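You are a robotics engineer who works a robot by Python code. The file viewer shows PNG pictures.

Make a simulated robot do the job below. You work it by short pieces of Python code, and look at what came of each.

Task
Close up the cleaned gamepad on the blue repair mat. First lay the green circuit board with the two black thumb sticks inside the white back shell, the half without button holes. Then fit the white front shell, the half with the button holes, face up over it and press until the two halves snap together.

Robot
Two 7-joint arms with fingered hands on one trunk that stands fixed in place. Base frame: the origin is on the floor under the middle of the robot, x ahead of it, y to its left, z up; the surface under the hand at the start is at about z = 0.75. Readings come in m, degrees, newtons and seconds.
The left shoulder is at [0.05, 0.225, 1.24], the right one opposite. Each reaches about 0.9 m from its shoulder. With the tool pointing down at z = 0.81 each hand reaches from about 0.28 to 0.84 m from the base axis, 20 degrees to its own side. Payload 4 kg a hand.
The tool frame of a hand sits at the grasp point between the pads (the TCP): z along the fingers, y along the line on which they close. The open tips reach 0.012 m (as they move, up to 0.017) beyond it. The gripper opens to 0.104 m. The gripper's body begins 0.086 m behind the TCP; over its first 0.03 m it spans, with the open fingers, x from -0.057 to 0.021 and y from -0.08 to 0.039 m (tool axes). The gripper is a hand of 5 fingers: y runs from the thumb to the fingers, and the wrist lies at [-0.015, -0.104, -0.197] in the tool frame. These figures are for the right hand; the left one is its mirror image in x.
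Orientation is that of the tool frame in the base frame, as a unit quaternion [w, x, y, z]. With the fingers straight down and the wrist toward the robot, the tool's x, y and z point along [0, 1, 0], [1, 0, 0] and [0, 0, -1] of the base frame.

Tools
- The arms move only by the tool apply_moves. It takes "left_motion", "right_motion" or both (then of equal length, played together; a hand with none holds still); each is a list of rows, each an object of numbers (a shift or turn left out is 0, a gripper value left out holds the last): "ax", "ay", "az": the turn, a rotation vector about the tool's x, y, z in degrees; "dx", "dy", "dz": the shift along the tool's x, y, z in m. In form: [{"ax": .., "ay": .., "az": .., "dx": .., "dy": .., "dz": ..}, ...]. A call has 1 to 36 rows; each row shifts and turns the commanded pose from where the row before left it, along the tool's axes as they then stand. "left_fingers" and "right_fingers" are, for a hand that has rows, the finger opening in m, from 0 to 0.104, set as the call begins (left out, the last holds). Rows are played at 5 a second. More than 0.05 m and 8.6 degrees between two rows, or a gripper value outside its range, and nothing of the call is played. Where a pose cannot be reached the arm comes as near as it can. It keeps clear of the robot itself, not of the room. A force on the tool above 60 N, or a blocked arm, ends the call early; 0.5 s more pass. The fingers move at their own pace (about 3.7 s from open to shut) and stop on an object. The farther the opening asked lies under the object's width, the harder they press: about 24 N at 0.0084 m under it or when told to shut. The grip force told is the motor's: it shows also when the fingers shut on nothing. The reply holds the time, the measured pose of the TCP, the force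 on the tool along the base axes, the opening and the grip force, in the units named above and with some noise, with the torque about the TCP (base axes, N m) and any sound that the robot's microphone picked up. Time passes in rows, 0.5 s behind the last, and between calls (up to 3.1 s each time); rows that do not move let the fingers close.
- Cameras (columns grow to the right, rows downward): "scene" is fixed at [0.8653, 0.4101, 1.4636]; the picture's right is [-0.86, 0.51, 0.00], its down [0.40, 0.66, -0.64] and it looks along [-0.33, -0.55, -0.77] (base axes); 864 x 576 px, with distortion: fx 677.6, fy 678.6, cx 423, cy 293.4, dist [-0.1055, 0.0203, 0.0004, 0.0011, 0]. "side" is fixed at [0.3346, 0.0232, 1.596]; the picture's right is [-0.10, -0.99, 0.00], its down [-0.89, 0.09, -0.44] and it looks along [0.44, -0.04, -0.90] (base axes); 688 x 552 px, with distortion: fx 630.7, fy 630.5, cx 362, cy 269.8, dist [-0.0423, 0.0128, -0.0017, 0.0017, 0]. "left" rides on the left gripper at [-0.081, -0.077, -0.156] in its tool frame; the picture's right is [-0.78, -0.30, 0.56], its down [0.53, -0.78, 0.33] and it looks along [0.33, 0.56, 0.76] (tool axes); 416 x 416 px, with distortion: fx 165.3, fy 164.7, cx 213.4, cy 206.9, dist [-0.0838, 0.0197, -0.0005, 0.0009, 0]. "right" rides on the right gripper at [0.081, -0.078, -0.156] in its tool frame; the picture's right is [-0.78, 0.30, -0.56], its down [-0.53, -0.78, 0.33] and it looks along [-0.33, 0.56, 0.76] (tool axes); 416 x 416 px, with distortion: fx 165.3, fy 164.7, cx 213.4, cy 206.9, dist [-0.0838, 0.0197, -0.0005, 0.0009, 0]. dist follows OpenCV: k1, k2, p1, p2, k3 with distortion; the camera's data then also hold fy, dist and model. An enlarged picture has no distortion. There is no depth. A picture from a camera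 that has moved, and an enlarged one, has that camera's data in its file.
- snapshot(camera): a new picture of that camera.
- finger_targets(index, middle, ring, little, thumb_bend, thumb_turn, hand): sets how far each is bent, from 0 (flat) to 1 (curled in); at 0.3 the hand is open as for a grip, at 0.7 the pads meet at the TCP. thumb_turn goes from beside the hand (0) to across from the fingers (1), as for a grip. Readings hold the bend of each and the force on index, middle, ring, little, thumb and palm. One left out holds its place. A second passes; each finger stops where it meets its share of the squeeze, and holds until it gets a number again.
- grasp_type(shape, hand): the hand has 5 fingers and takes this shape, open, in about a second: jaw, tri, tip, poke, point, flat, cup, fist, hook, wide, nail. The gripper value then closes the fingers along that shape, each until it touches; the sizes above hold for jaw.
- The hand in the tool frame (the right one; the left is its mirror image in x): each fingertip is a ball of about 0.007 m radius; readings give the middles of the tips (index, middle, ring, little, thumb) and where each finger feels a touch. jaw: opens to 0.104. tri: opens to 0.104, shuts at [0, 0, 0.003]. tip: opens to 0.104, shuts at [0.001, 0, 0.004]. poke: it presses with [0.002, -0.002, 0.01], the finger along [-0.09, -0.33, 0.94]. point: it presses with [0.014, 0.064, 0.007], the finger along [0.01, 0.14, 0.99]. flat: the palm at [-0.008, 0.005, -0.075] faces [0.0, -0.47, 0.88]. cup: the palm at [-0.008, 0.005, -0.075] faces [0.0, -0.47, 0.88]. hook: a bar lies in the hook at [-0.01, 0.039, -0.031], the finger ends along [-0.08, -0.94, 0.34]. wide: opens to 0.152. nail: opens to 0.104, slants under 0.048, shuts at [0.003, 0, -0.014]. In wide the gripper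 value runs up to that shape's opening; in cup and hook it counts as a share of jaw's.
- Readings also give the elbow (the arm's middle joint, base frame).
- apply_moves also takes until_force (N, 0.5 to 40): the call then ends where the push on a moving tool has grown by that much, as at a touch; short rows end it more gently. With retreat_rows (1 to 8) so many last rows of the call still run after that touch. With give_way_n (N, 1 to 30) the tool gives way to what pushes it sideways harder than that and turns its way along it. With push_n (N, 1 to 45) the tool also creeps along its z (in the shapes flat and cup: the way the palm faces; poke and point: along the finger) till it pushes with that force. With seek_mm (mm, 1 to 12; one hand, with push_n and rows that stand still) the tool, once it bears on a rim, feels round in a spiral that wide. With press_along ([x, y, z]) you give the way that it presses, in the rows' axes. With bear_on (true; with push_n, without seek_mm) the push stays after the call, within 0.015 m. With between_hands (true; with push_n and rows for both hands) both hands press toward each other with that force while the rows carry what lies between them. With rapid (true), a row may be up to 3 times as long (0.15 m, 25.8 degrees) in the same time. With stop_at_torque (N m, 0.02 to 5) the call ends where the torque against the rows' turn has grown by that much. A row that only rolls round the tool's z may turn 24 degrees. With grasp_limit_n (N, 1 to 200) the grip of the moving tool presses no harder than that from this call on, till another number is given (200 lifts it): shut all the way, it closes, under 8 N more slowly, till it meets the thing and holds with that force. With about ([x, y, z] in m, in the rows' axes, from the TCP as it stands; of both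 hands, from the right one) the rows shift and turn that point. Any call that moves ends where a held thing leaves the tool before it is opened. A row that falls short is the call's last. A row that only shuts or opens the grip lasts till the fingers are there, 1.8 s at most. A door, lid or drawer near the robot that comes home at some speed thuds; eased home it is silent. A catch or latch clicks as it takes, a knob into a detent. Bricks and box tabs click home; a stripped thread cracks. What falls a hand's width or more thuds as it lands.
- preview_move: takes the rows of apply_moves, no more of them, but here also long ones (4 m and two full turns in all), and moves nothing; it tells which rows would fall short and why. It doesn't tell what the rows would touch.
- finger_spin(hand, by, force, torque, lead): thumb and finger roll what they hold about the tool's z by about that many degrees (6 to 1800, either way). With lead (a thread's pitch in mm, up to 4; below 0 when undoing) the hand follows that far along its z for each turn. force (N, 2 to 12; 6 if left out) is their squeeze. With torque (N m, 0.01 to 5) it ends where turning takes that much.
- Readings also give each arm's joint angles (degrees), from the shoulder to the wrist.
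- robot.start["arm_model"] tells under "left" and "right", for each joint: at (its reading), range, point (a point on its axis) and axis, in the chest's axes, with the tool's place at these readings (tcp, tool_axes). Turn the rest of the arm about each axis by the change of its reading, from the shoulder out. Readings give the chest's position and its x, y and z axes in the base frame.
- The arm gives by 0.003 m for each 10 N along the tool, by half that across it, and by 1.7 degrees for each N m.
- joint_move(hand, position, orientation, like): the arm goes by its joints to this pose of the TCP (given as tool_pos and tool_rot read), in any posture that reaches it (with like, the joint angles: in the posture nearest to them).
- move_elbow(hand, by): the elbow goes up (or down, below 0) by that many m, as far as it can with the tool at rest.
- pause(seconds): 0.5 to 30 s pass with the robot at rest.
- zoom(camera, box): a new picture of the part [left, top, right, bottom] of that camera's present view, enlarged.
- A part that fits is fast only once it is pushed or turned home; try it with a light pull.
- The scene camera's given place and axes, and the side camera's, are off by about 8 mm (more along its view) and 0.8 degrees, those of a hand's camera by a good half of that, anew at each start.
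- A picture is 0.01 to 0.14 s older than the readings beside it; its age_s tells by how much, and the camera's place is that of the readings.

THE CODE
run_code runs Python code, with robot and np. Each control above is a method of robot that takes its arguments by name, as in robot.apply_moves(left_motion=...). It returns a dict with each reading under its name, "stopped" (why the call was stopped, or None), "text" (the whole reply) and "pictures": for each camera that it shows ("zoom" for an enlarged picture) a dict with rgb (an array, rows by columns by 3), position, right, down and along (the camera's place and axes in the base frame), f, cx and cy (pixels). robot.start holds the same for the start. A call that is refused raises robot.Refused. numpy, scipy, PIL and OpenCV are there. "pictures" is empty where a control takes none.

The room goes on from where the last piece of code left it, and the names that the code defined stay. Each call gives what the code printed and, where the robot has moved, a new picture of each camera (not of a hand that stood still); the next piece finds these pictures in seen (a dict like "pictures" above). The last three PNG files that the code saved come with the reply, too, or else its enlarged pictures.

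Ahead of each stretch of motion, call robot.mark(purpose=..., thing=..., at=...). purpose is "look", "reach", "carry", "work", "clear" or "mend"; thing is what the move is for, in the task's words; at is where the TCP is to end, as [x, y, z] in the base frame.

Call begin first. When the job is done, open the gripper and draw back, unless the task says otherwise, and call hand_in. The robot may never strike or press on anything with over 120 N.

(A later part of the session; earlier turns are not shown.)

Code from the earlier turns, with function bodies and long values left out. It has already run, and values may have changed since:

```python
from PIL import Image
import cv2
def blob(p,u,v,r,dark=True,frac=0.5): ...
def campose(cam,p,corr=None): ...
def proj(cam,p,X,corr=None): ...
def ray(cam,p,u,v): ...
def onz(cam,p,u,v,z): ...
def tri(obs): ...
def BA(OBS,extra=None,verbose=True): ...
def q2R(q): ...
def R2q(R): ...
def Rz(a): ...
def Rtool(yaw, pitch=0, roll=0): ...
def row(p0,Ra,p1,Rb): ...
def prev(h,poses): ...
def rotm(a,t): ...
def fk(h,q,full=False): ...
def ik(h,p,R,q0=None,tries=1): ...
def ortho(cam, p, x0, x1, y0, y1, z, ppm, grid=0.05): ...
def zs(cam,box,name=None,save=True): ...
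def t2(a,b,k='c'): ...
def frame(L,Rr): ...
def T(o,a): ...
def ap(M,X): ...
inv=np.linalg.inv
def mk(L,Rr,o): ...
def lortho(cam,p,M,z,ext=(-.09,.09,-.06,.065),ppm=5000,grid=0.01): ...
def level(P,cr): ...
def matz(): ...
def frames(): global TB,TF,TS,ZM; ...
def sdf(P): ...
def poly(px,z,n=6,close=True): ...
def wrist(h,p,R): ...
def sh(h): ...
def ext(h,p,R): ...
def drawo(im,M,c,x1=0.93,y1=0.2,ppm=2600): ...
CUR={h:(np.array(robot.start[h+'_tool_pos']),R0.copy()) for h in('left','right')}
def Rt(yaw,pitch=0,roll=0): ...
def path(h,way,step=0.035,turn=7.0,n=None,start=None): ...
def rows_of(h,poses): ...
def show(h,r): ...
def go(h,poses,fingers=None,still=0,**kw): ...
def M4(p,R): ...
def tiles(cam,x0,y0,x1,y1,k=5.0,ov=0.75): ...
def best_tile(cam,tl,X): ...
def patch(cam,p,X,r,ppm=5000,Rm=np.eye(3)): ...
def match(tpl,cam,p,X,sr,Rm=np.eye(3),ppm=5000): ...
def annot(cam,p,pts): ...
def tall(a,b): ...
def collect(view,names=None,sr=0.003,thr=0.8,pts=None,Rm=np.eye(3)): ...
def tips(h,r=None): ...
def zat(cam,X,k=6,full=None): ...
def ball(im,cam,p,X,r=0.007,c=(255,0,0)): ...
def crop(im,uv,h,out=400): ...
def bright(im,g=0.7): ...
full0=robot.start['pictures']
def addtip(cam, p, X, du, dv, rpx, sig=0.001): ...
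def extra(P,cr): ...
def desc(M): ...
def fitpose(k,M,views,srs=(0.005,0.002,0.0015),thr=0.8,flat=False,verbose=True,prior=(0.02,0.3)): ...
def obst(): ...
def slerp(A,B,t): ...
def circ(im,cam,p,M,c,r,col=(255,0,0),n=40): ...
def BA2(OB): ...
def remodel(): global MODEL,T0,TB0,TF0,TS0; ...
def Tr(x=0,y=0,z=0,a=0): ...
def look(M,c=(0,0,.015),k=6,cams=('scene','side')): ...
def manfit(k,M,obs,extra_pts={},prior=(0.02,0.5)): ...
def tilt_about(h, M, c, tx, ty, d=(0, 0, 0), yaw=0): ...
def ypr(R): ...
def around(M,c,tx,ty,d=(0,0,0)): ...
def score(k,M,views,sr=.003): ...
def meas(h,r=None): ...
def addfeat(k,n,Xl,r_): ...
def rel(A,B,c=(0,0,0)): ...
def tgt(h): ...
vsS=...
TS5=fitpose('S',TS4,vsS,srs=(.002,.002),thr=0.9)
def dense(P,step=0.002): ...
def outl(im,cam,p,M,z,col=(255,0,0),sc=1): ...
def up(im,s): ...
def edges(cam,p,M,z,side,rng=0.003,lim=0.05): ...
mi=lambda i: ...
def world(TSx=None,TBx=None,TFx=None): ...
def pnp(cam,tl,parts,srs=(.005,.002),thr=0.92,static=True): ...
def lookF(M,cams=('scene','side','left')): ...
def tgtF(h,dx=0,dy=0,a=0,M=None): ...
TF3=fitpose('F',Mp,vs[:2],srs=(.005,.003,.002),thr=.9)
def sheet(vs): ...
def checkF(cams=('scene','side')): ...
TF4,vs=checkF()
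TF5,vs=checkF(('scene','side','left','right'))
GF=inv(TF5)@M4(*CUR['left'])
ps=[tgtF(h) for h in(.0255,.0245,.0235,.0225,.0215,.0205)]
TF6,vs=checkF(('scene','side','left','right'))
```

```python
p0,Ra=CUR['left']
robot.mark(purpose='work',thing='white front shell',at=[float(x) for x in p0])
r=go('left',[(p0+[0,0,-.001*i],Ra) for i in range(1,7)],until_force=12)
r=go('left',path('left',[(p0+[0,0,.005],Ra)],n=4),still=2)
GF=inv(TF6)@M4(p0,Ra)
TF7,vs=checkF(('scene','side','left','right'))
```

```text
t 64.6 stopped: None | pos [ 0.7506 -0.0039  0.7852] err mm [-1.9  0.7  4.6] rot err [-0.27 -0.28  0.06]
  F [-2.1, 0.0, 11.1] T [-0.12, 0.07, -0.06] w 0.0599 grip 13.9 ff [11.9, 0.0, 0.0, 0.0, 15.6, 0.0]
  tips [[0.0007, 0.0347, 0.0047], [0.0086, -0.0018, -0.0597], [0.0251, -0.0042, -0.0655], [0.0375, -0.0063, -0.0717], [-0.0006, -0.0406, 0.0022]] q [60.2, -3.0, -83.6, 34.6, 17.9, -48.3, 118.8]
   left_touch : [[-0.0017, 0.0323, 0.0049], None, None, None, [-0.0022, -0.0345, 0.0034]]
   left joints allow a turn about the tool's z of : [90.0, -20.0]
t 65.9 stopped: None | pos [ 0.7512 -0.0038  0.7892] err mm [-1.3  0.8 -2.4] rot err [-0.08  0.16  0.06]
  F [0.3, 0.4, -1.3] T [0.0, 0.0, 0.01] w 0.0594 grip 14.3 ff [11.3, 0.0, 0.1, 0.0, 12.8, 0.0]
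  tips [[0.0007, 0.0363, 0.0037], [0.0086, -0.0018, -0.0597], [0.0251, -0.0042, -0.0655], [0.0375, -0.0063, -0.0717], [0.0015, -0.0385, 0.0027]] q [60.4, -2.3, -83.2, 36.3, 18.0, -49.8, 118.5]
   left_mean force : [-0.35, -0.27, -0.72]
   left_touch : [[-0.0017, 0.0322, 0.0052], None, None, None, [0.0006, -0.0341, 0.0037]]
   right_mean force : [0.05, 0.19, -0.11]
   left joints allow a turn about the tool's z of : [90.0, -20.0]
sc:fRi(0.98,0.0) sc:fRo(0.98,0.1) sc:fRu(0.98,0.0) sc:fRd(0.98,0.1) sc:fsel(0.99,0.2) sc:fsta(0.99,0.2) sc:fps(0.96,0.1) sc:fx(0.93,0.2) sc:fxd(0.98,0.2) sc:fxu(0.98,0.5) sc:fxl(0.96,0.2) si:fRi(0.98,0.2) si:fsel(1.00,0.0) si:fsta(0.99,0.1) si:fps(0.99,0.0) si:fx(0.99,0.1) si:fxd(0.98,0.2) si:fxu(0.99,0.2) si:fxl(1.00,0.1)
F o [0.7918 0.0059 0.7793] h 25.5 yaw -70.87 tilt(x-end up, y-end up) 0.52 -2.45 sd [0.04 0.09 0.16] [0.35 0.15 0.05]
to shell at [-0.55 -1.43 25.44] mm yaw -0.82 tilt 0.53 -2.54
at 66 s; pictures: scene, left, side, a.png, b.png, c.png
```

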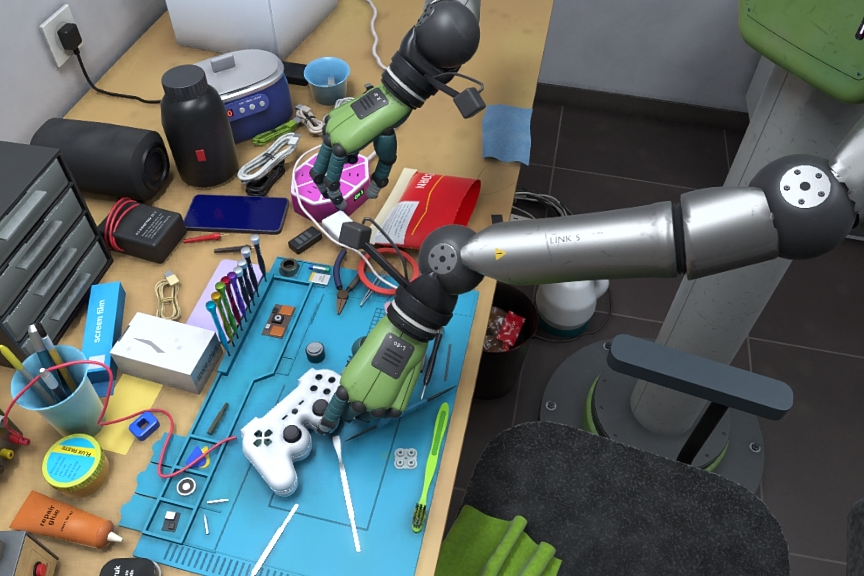

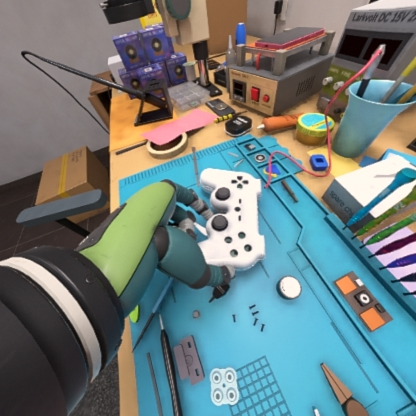

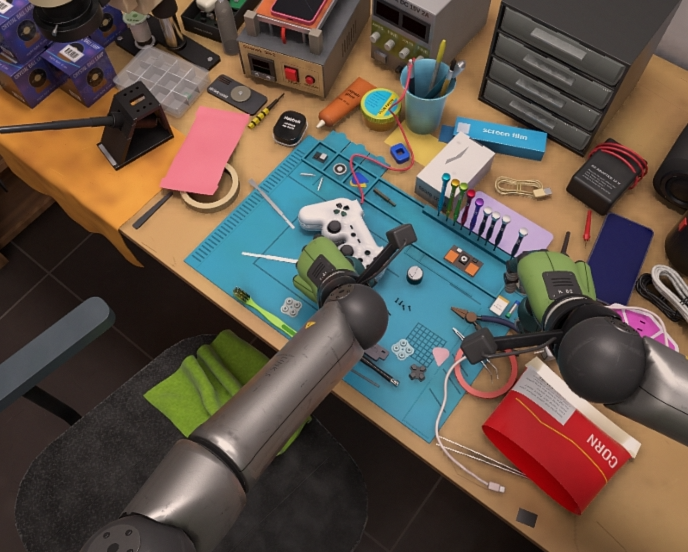

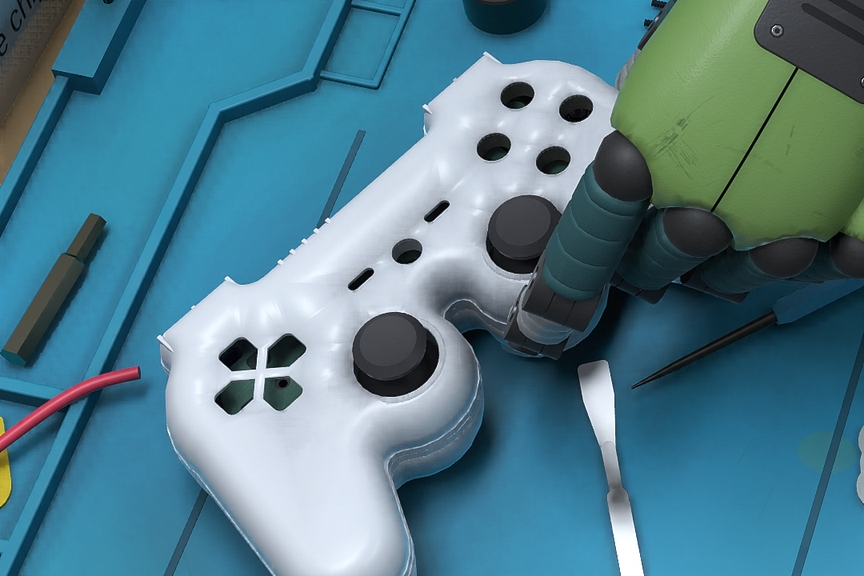

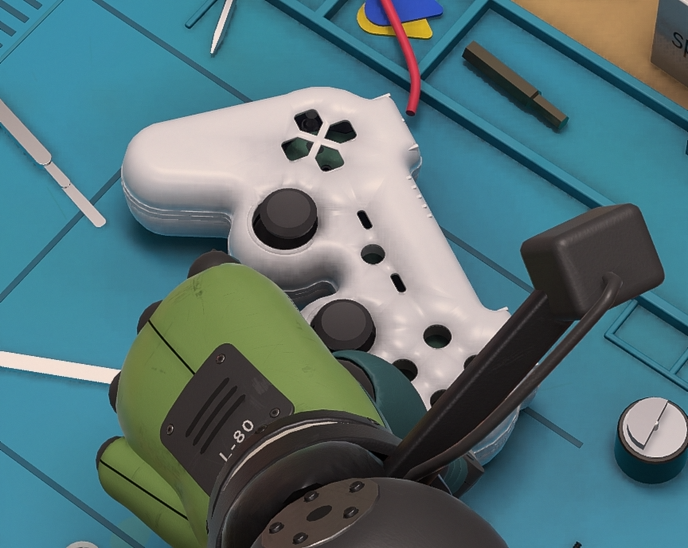

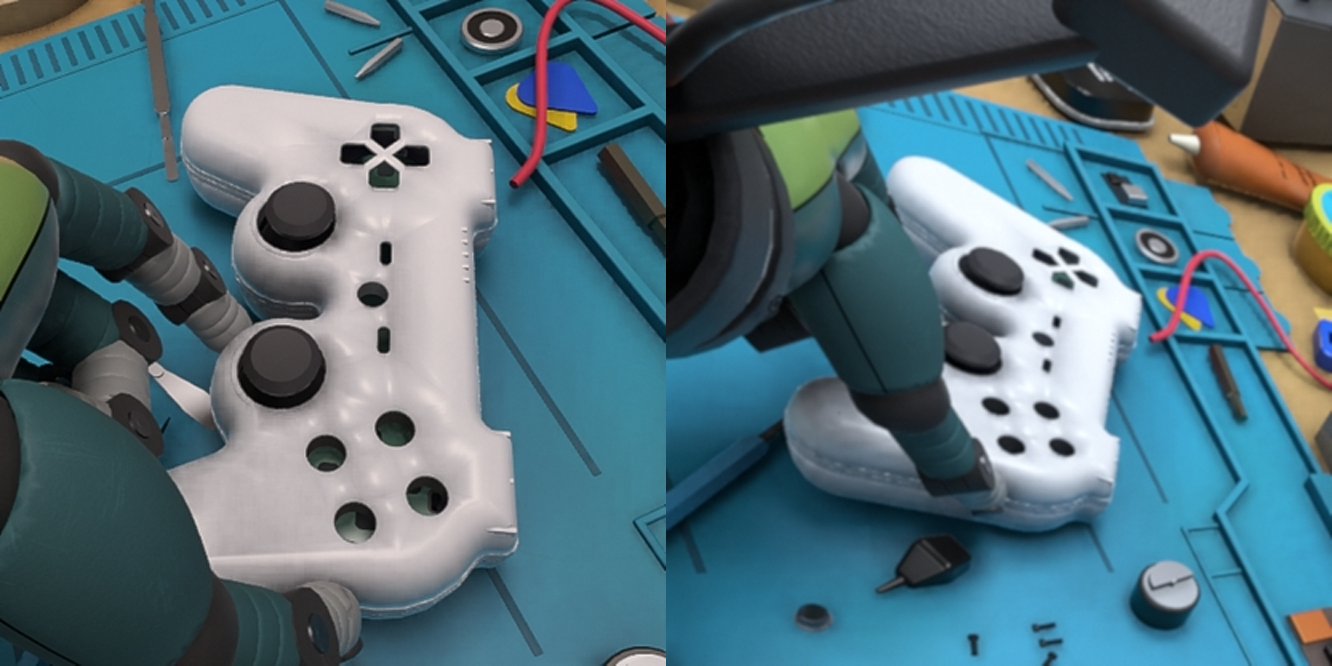

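```python
robot.mark(purpose='carry',thing='closed gamepad',at=[float(x) for x in p0])
r=go('left',path('left',[(p0+[0,-.0005,-.0008],Ra)],n=3),until_force=3)
parkL=np.array([0.60,0.20,0.95]);RpL=Rt(15,3,-8)
robot.mark(purpose='clear',thing='closed gamepad',at=[float(x) for x in parkL])
r=go('left',[],fingers=0.073,still=1)
if max(r['left_finger forces'])<0.8:
    p1,R1=CUR['left']
    r=go('left',path('left',[(p1+[-.002,.004,.026],R1),(p1+[-.04,.05,.07],slerp(R1,RpL,.3)),(parkL,RpL)],step=0.028))
vs=lookF(TF6,('scene','side','right'))
TF8=fitpose('F',TF6,vs[:2],srs=(.004,.002,.002),thr=.9);print('to shell',rel(TS5,TF8));sheet(vs)
```

```text
t 67.4 stopped: stopped in row 3 (left hand): the force on the tool changed by as much as was asked; the commanded pose now lies on the row's line, as far along as the tool got | pos [ 0.7515 -0.0049  0.7861] err mm [-1.   0.2  0.3] rot err [-0.08  0.16  0.06]
  F [-0.6, 1.0, 1.2] T [-0.04, 0.06, -0.05] w 0.0594 grip 13.8 ff [11.4, 0.0, 0.0, 0.0, 13.4, 0.0]
  tips [[0.0007, 0.0363, 0.0037], [0.0086, -0.0018, -0.0597], [0.0251, -0.0042, -0.0655], [0.0375, -0.0063, -0.0717], [-0.0007, -0.0391, 0.0036]] q [60.2, -3.0, -83.0, 34.8, 17.9, -48.9, 118.2]
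   left_touch : [[-0.0019, 0.032, 0.0039], None, None, None, [0.0003, -0.0353, 0.0039]]
   left joints allow a turn about the tool's z of : [90.0, -20.0]
   stopped in row 3 (left hand) : the force on the tool changed by as much as was asked; the commanded pose now lies on the row's line, as far along as the tool got
t 68.9 stopped: None | pos [ 0.7516 -0.0049  0.7858] err mm [ 0.1  0.  -0.3] rot err [ 0.1  -0.04  0.03]
  F [0.4, -0.2, 0.4] T [0.0, 0.0, -0.02] w 0.0739 grip 0.1 ff [0.0, 0.0, 0.0, 0.0, 0.0, 0.0]
  tips [[0.0001, 0.0441, 0.0042], [0.0098, -0.0046, -0.0473], [0.0253, -0.0062, -0.0569], [0.0362, -0.0078, -0.0631], [0.0006, -0.0448, 0.003]] q [60.2, -3.0, -83.1, 34.8, 17.7, -48.9, 118.4]
   left_mean force : [-0.38, 0.04, 0.3]
   right_mean force : [-0.01, 0.04, 0.01]
   left joints allow a turn about the tool's z of : [90.0, -20.0]
t 72.4 stopped: None | pos [0.5993 0.2    0.9496] err mm [-0.7  0.  -0.4] rot err [-0.14 -0.15 -0.2 ]
  F [0.2, 0.1, -0.9] T [0.03, 0.02, 0.0] w 0.0739 grip 0.0 ff [0.0, 0.1, 0.1, 0.1, 0.0, 0.0]
  tips [[0.0001, 0.0441, 0.0042], [0.0098, -0.0034, -0.0474], [0.0251, -0.0069, -0.0553], [0.0363, -0.0083, -0.0623], [0.0006, -0.0448, 0.003]] q [73.1, 49.2, -85.7, 106.1, 38.6, -68.1, 83.8]
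   left joints allow a turn about the tool's z of : [50.0, -110.0]
sc:fRi(0.98,0.0) sc:fRo(0.98,0.1) sc:fRu(0.98,0.0) sc:fRd(0.98,0.0) sc:fsel(0.99,0.1) sc:fsta(0.99,0.1) sc:fps(0.96,0.1) sc:fx(0.93,0.2) sc:fxd(0.98,0.2) sc:fxu(0.98,0.5) sc:fxl(0.96,0.2) si:fRi(0.98,0.1) si:fRo(0.99,0.1) si:fRu(0.97,0.1) si:fRd(0.99,0.1) si:fsel(1.00,0.1) si:fsta(1.00,0.0) si:fps(1.00,0.0) si:fx(0.99,0.0) si:fxd(0.98,0.2) si:fxu(1.00,0.1) si:fxl(1.00,0.1)
F o [0.7925 0.0047 0.7767] h 22.9 yaw -70.86 tilt(x-end up, y-end up) 0.02 -0.07 sd [0.04 0.08 0.14] [0.32 0.13 0.04]
to shell at [-0.77 -0.   22.9 ] mm yaw -0.84 tilt 0.03 -0.16
at 72 s; pictures: scene, left, side, a.png, b.png, c.png
```

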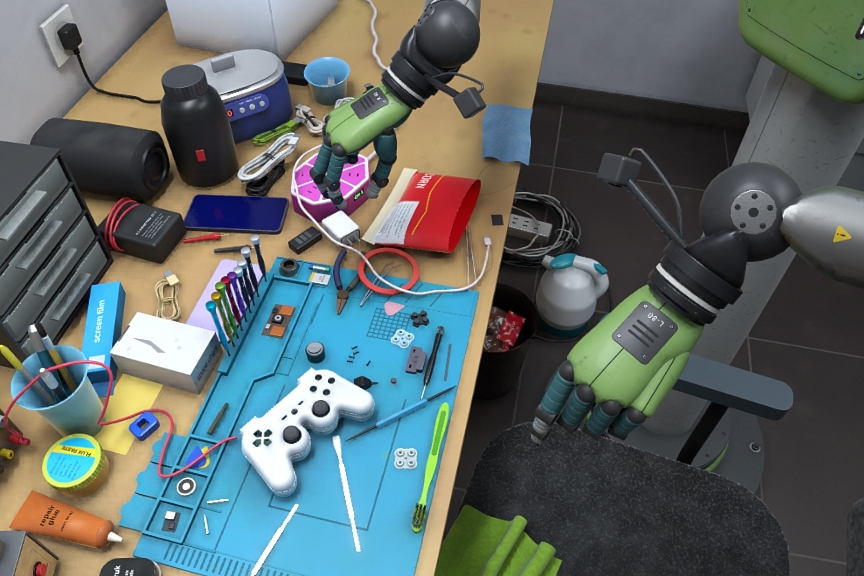

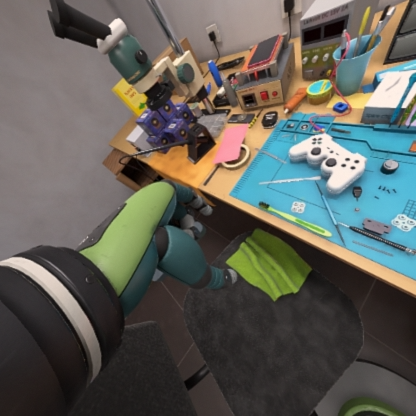

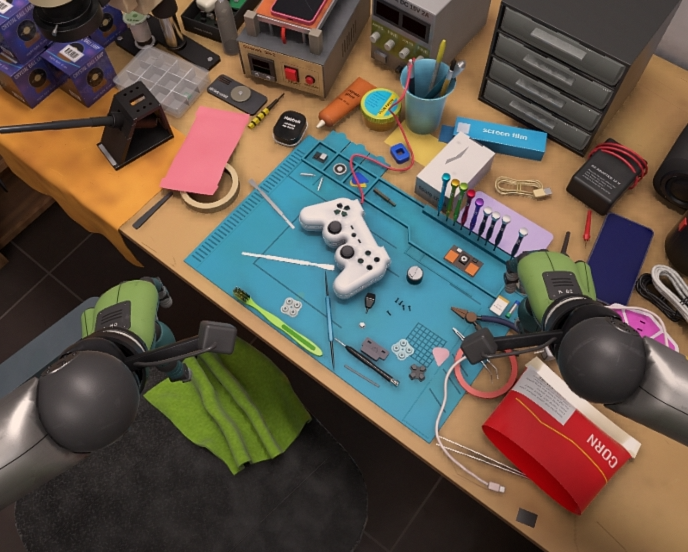

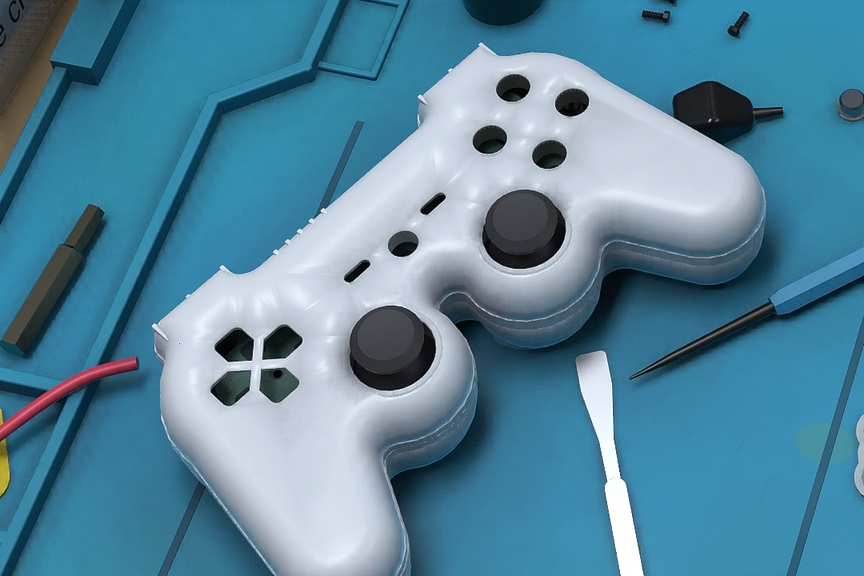

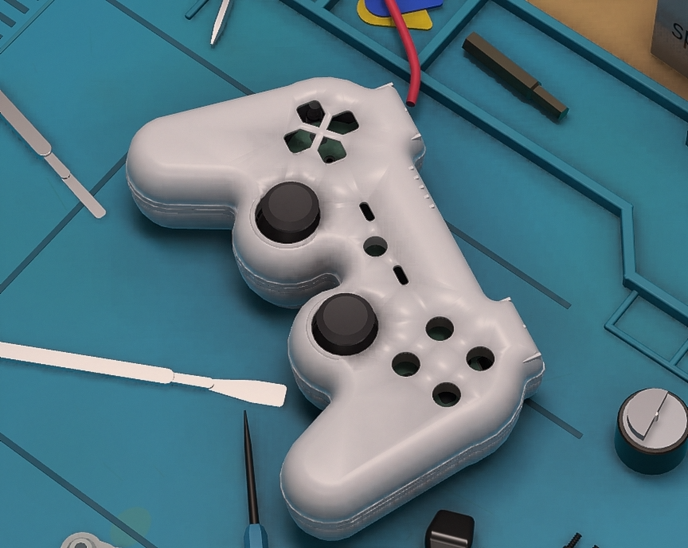

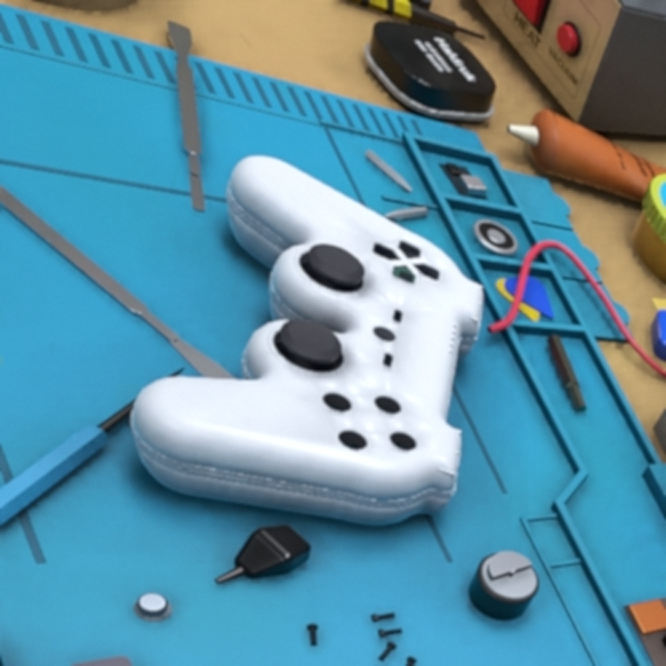

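```python
for a,b in(((291,206),(386,337)),((346,317),(524,219))):
    print('cap',(ap(inv(TF8),tri([('side',vs[1][1][0],*a),('scene',vs[0][1][0],*b)]))+[0,0,.0229])*1000)
p=zat('left',ap(TF8,[0,0,0]),4.5,seen['left']);Image.fromarray(up(p['rgb'],2)).save('a.png')
ims=[]
for cam in('side','scene'):
    a=cv2.GaussianBlur(full0[cam]['rgb'].astype(np.float32),(0,0),1);b=cv2.GaussianBlur(seen[cam]['rgb'].astype(np.float32),(0,0),1)
    b*=np.median((a+5)/(b+5),axis=(0,1));d=np.abs(a-b).max(2)>28
    im=(seen[cam]['rgb']*.6).astype(np.uint8);im[d]=(255,0,255);ims.append(im[:552])
Image.fromarray(np.hstack(ims)).save('b.png')
```

```text
cap [-22.2193   1.5621  41.7828]
cap [22.9683  0.096  42.63  ]
at 72 s; pictures: a.png, b.png
```

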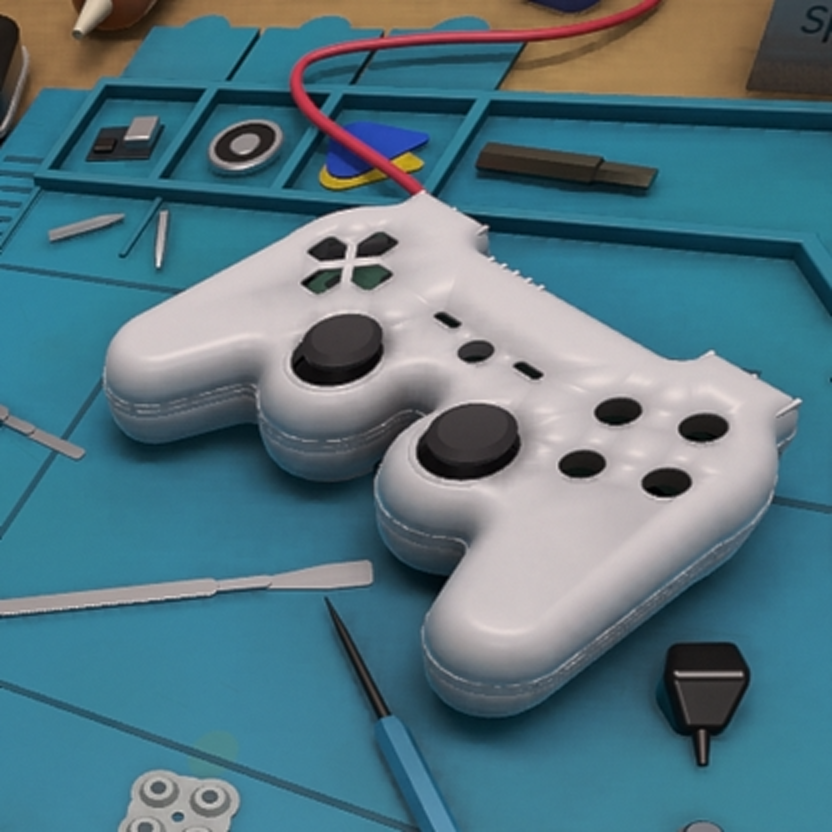

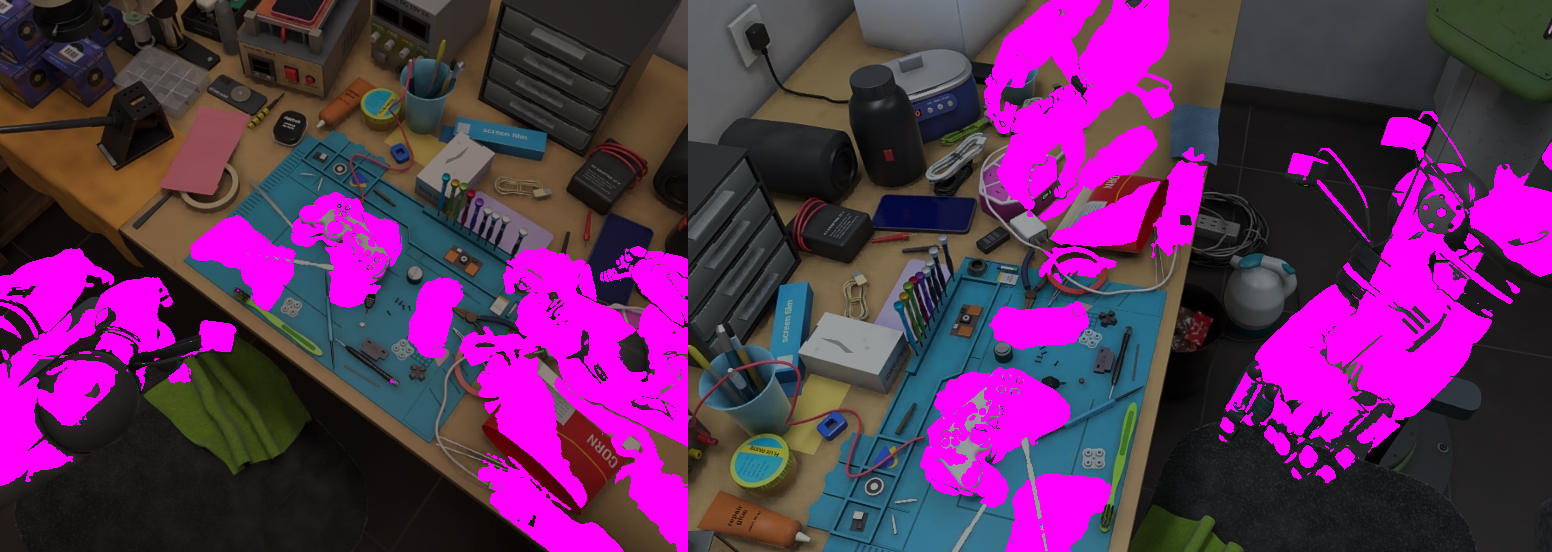

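Request:
hand_in()

```text
Handed in.
```

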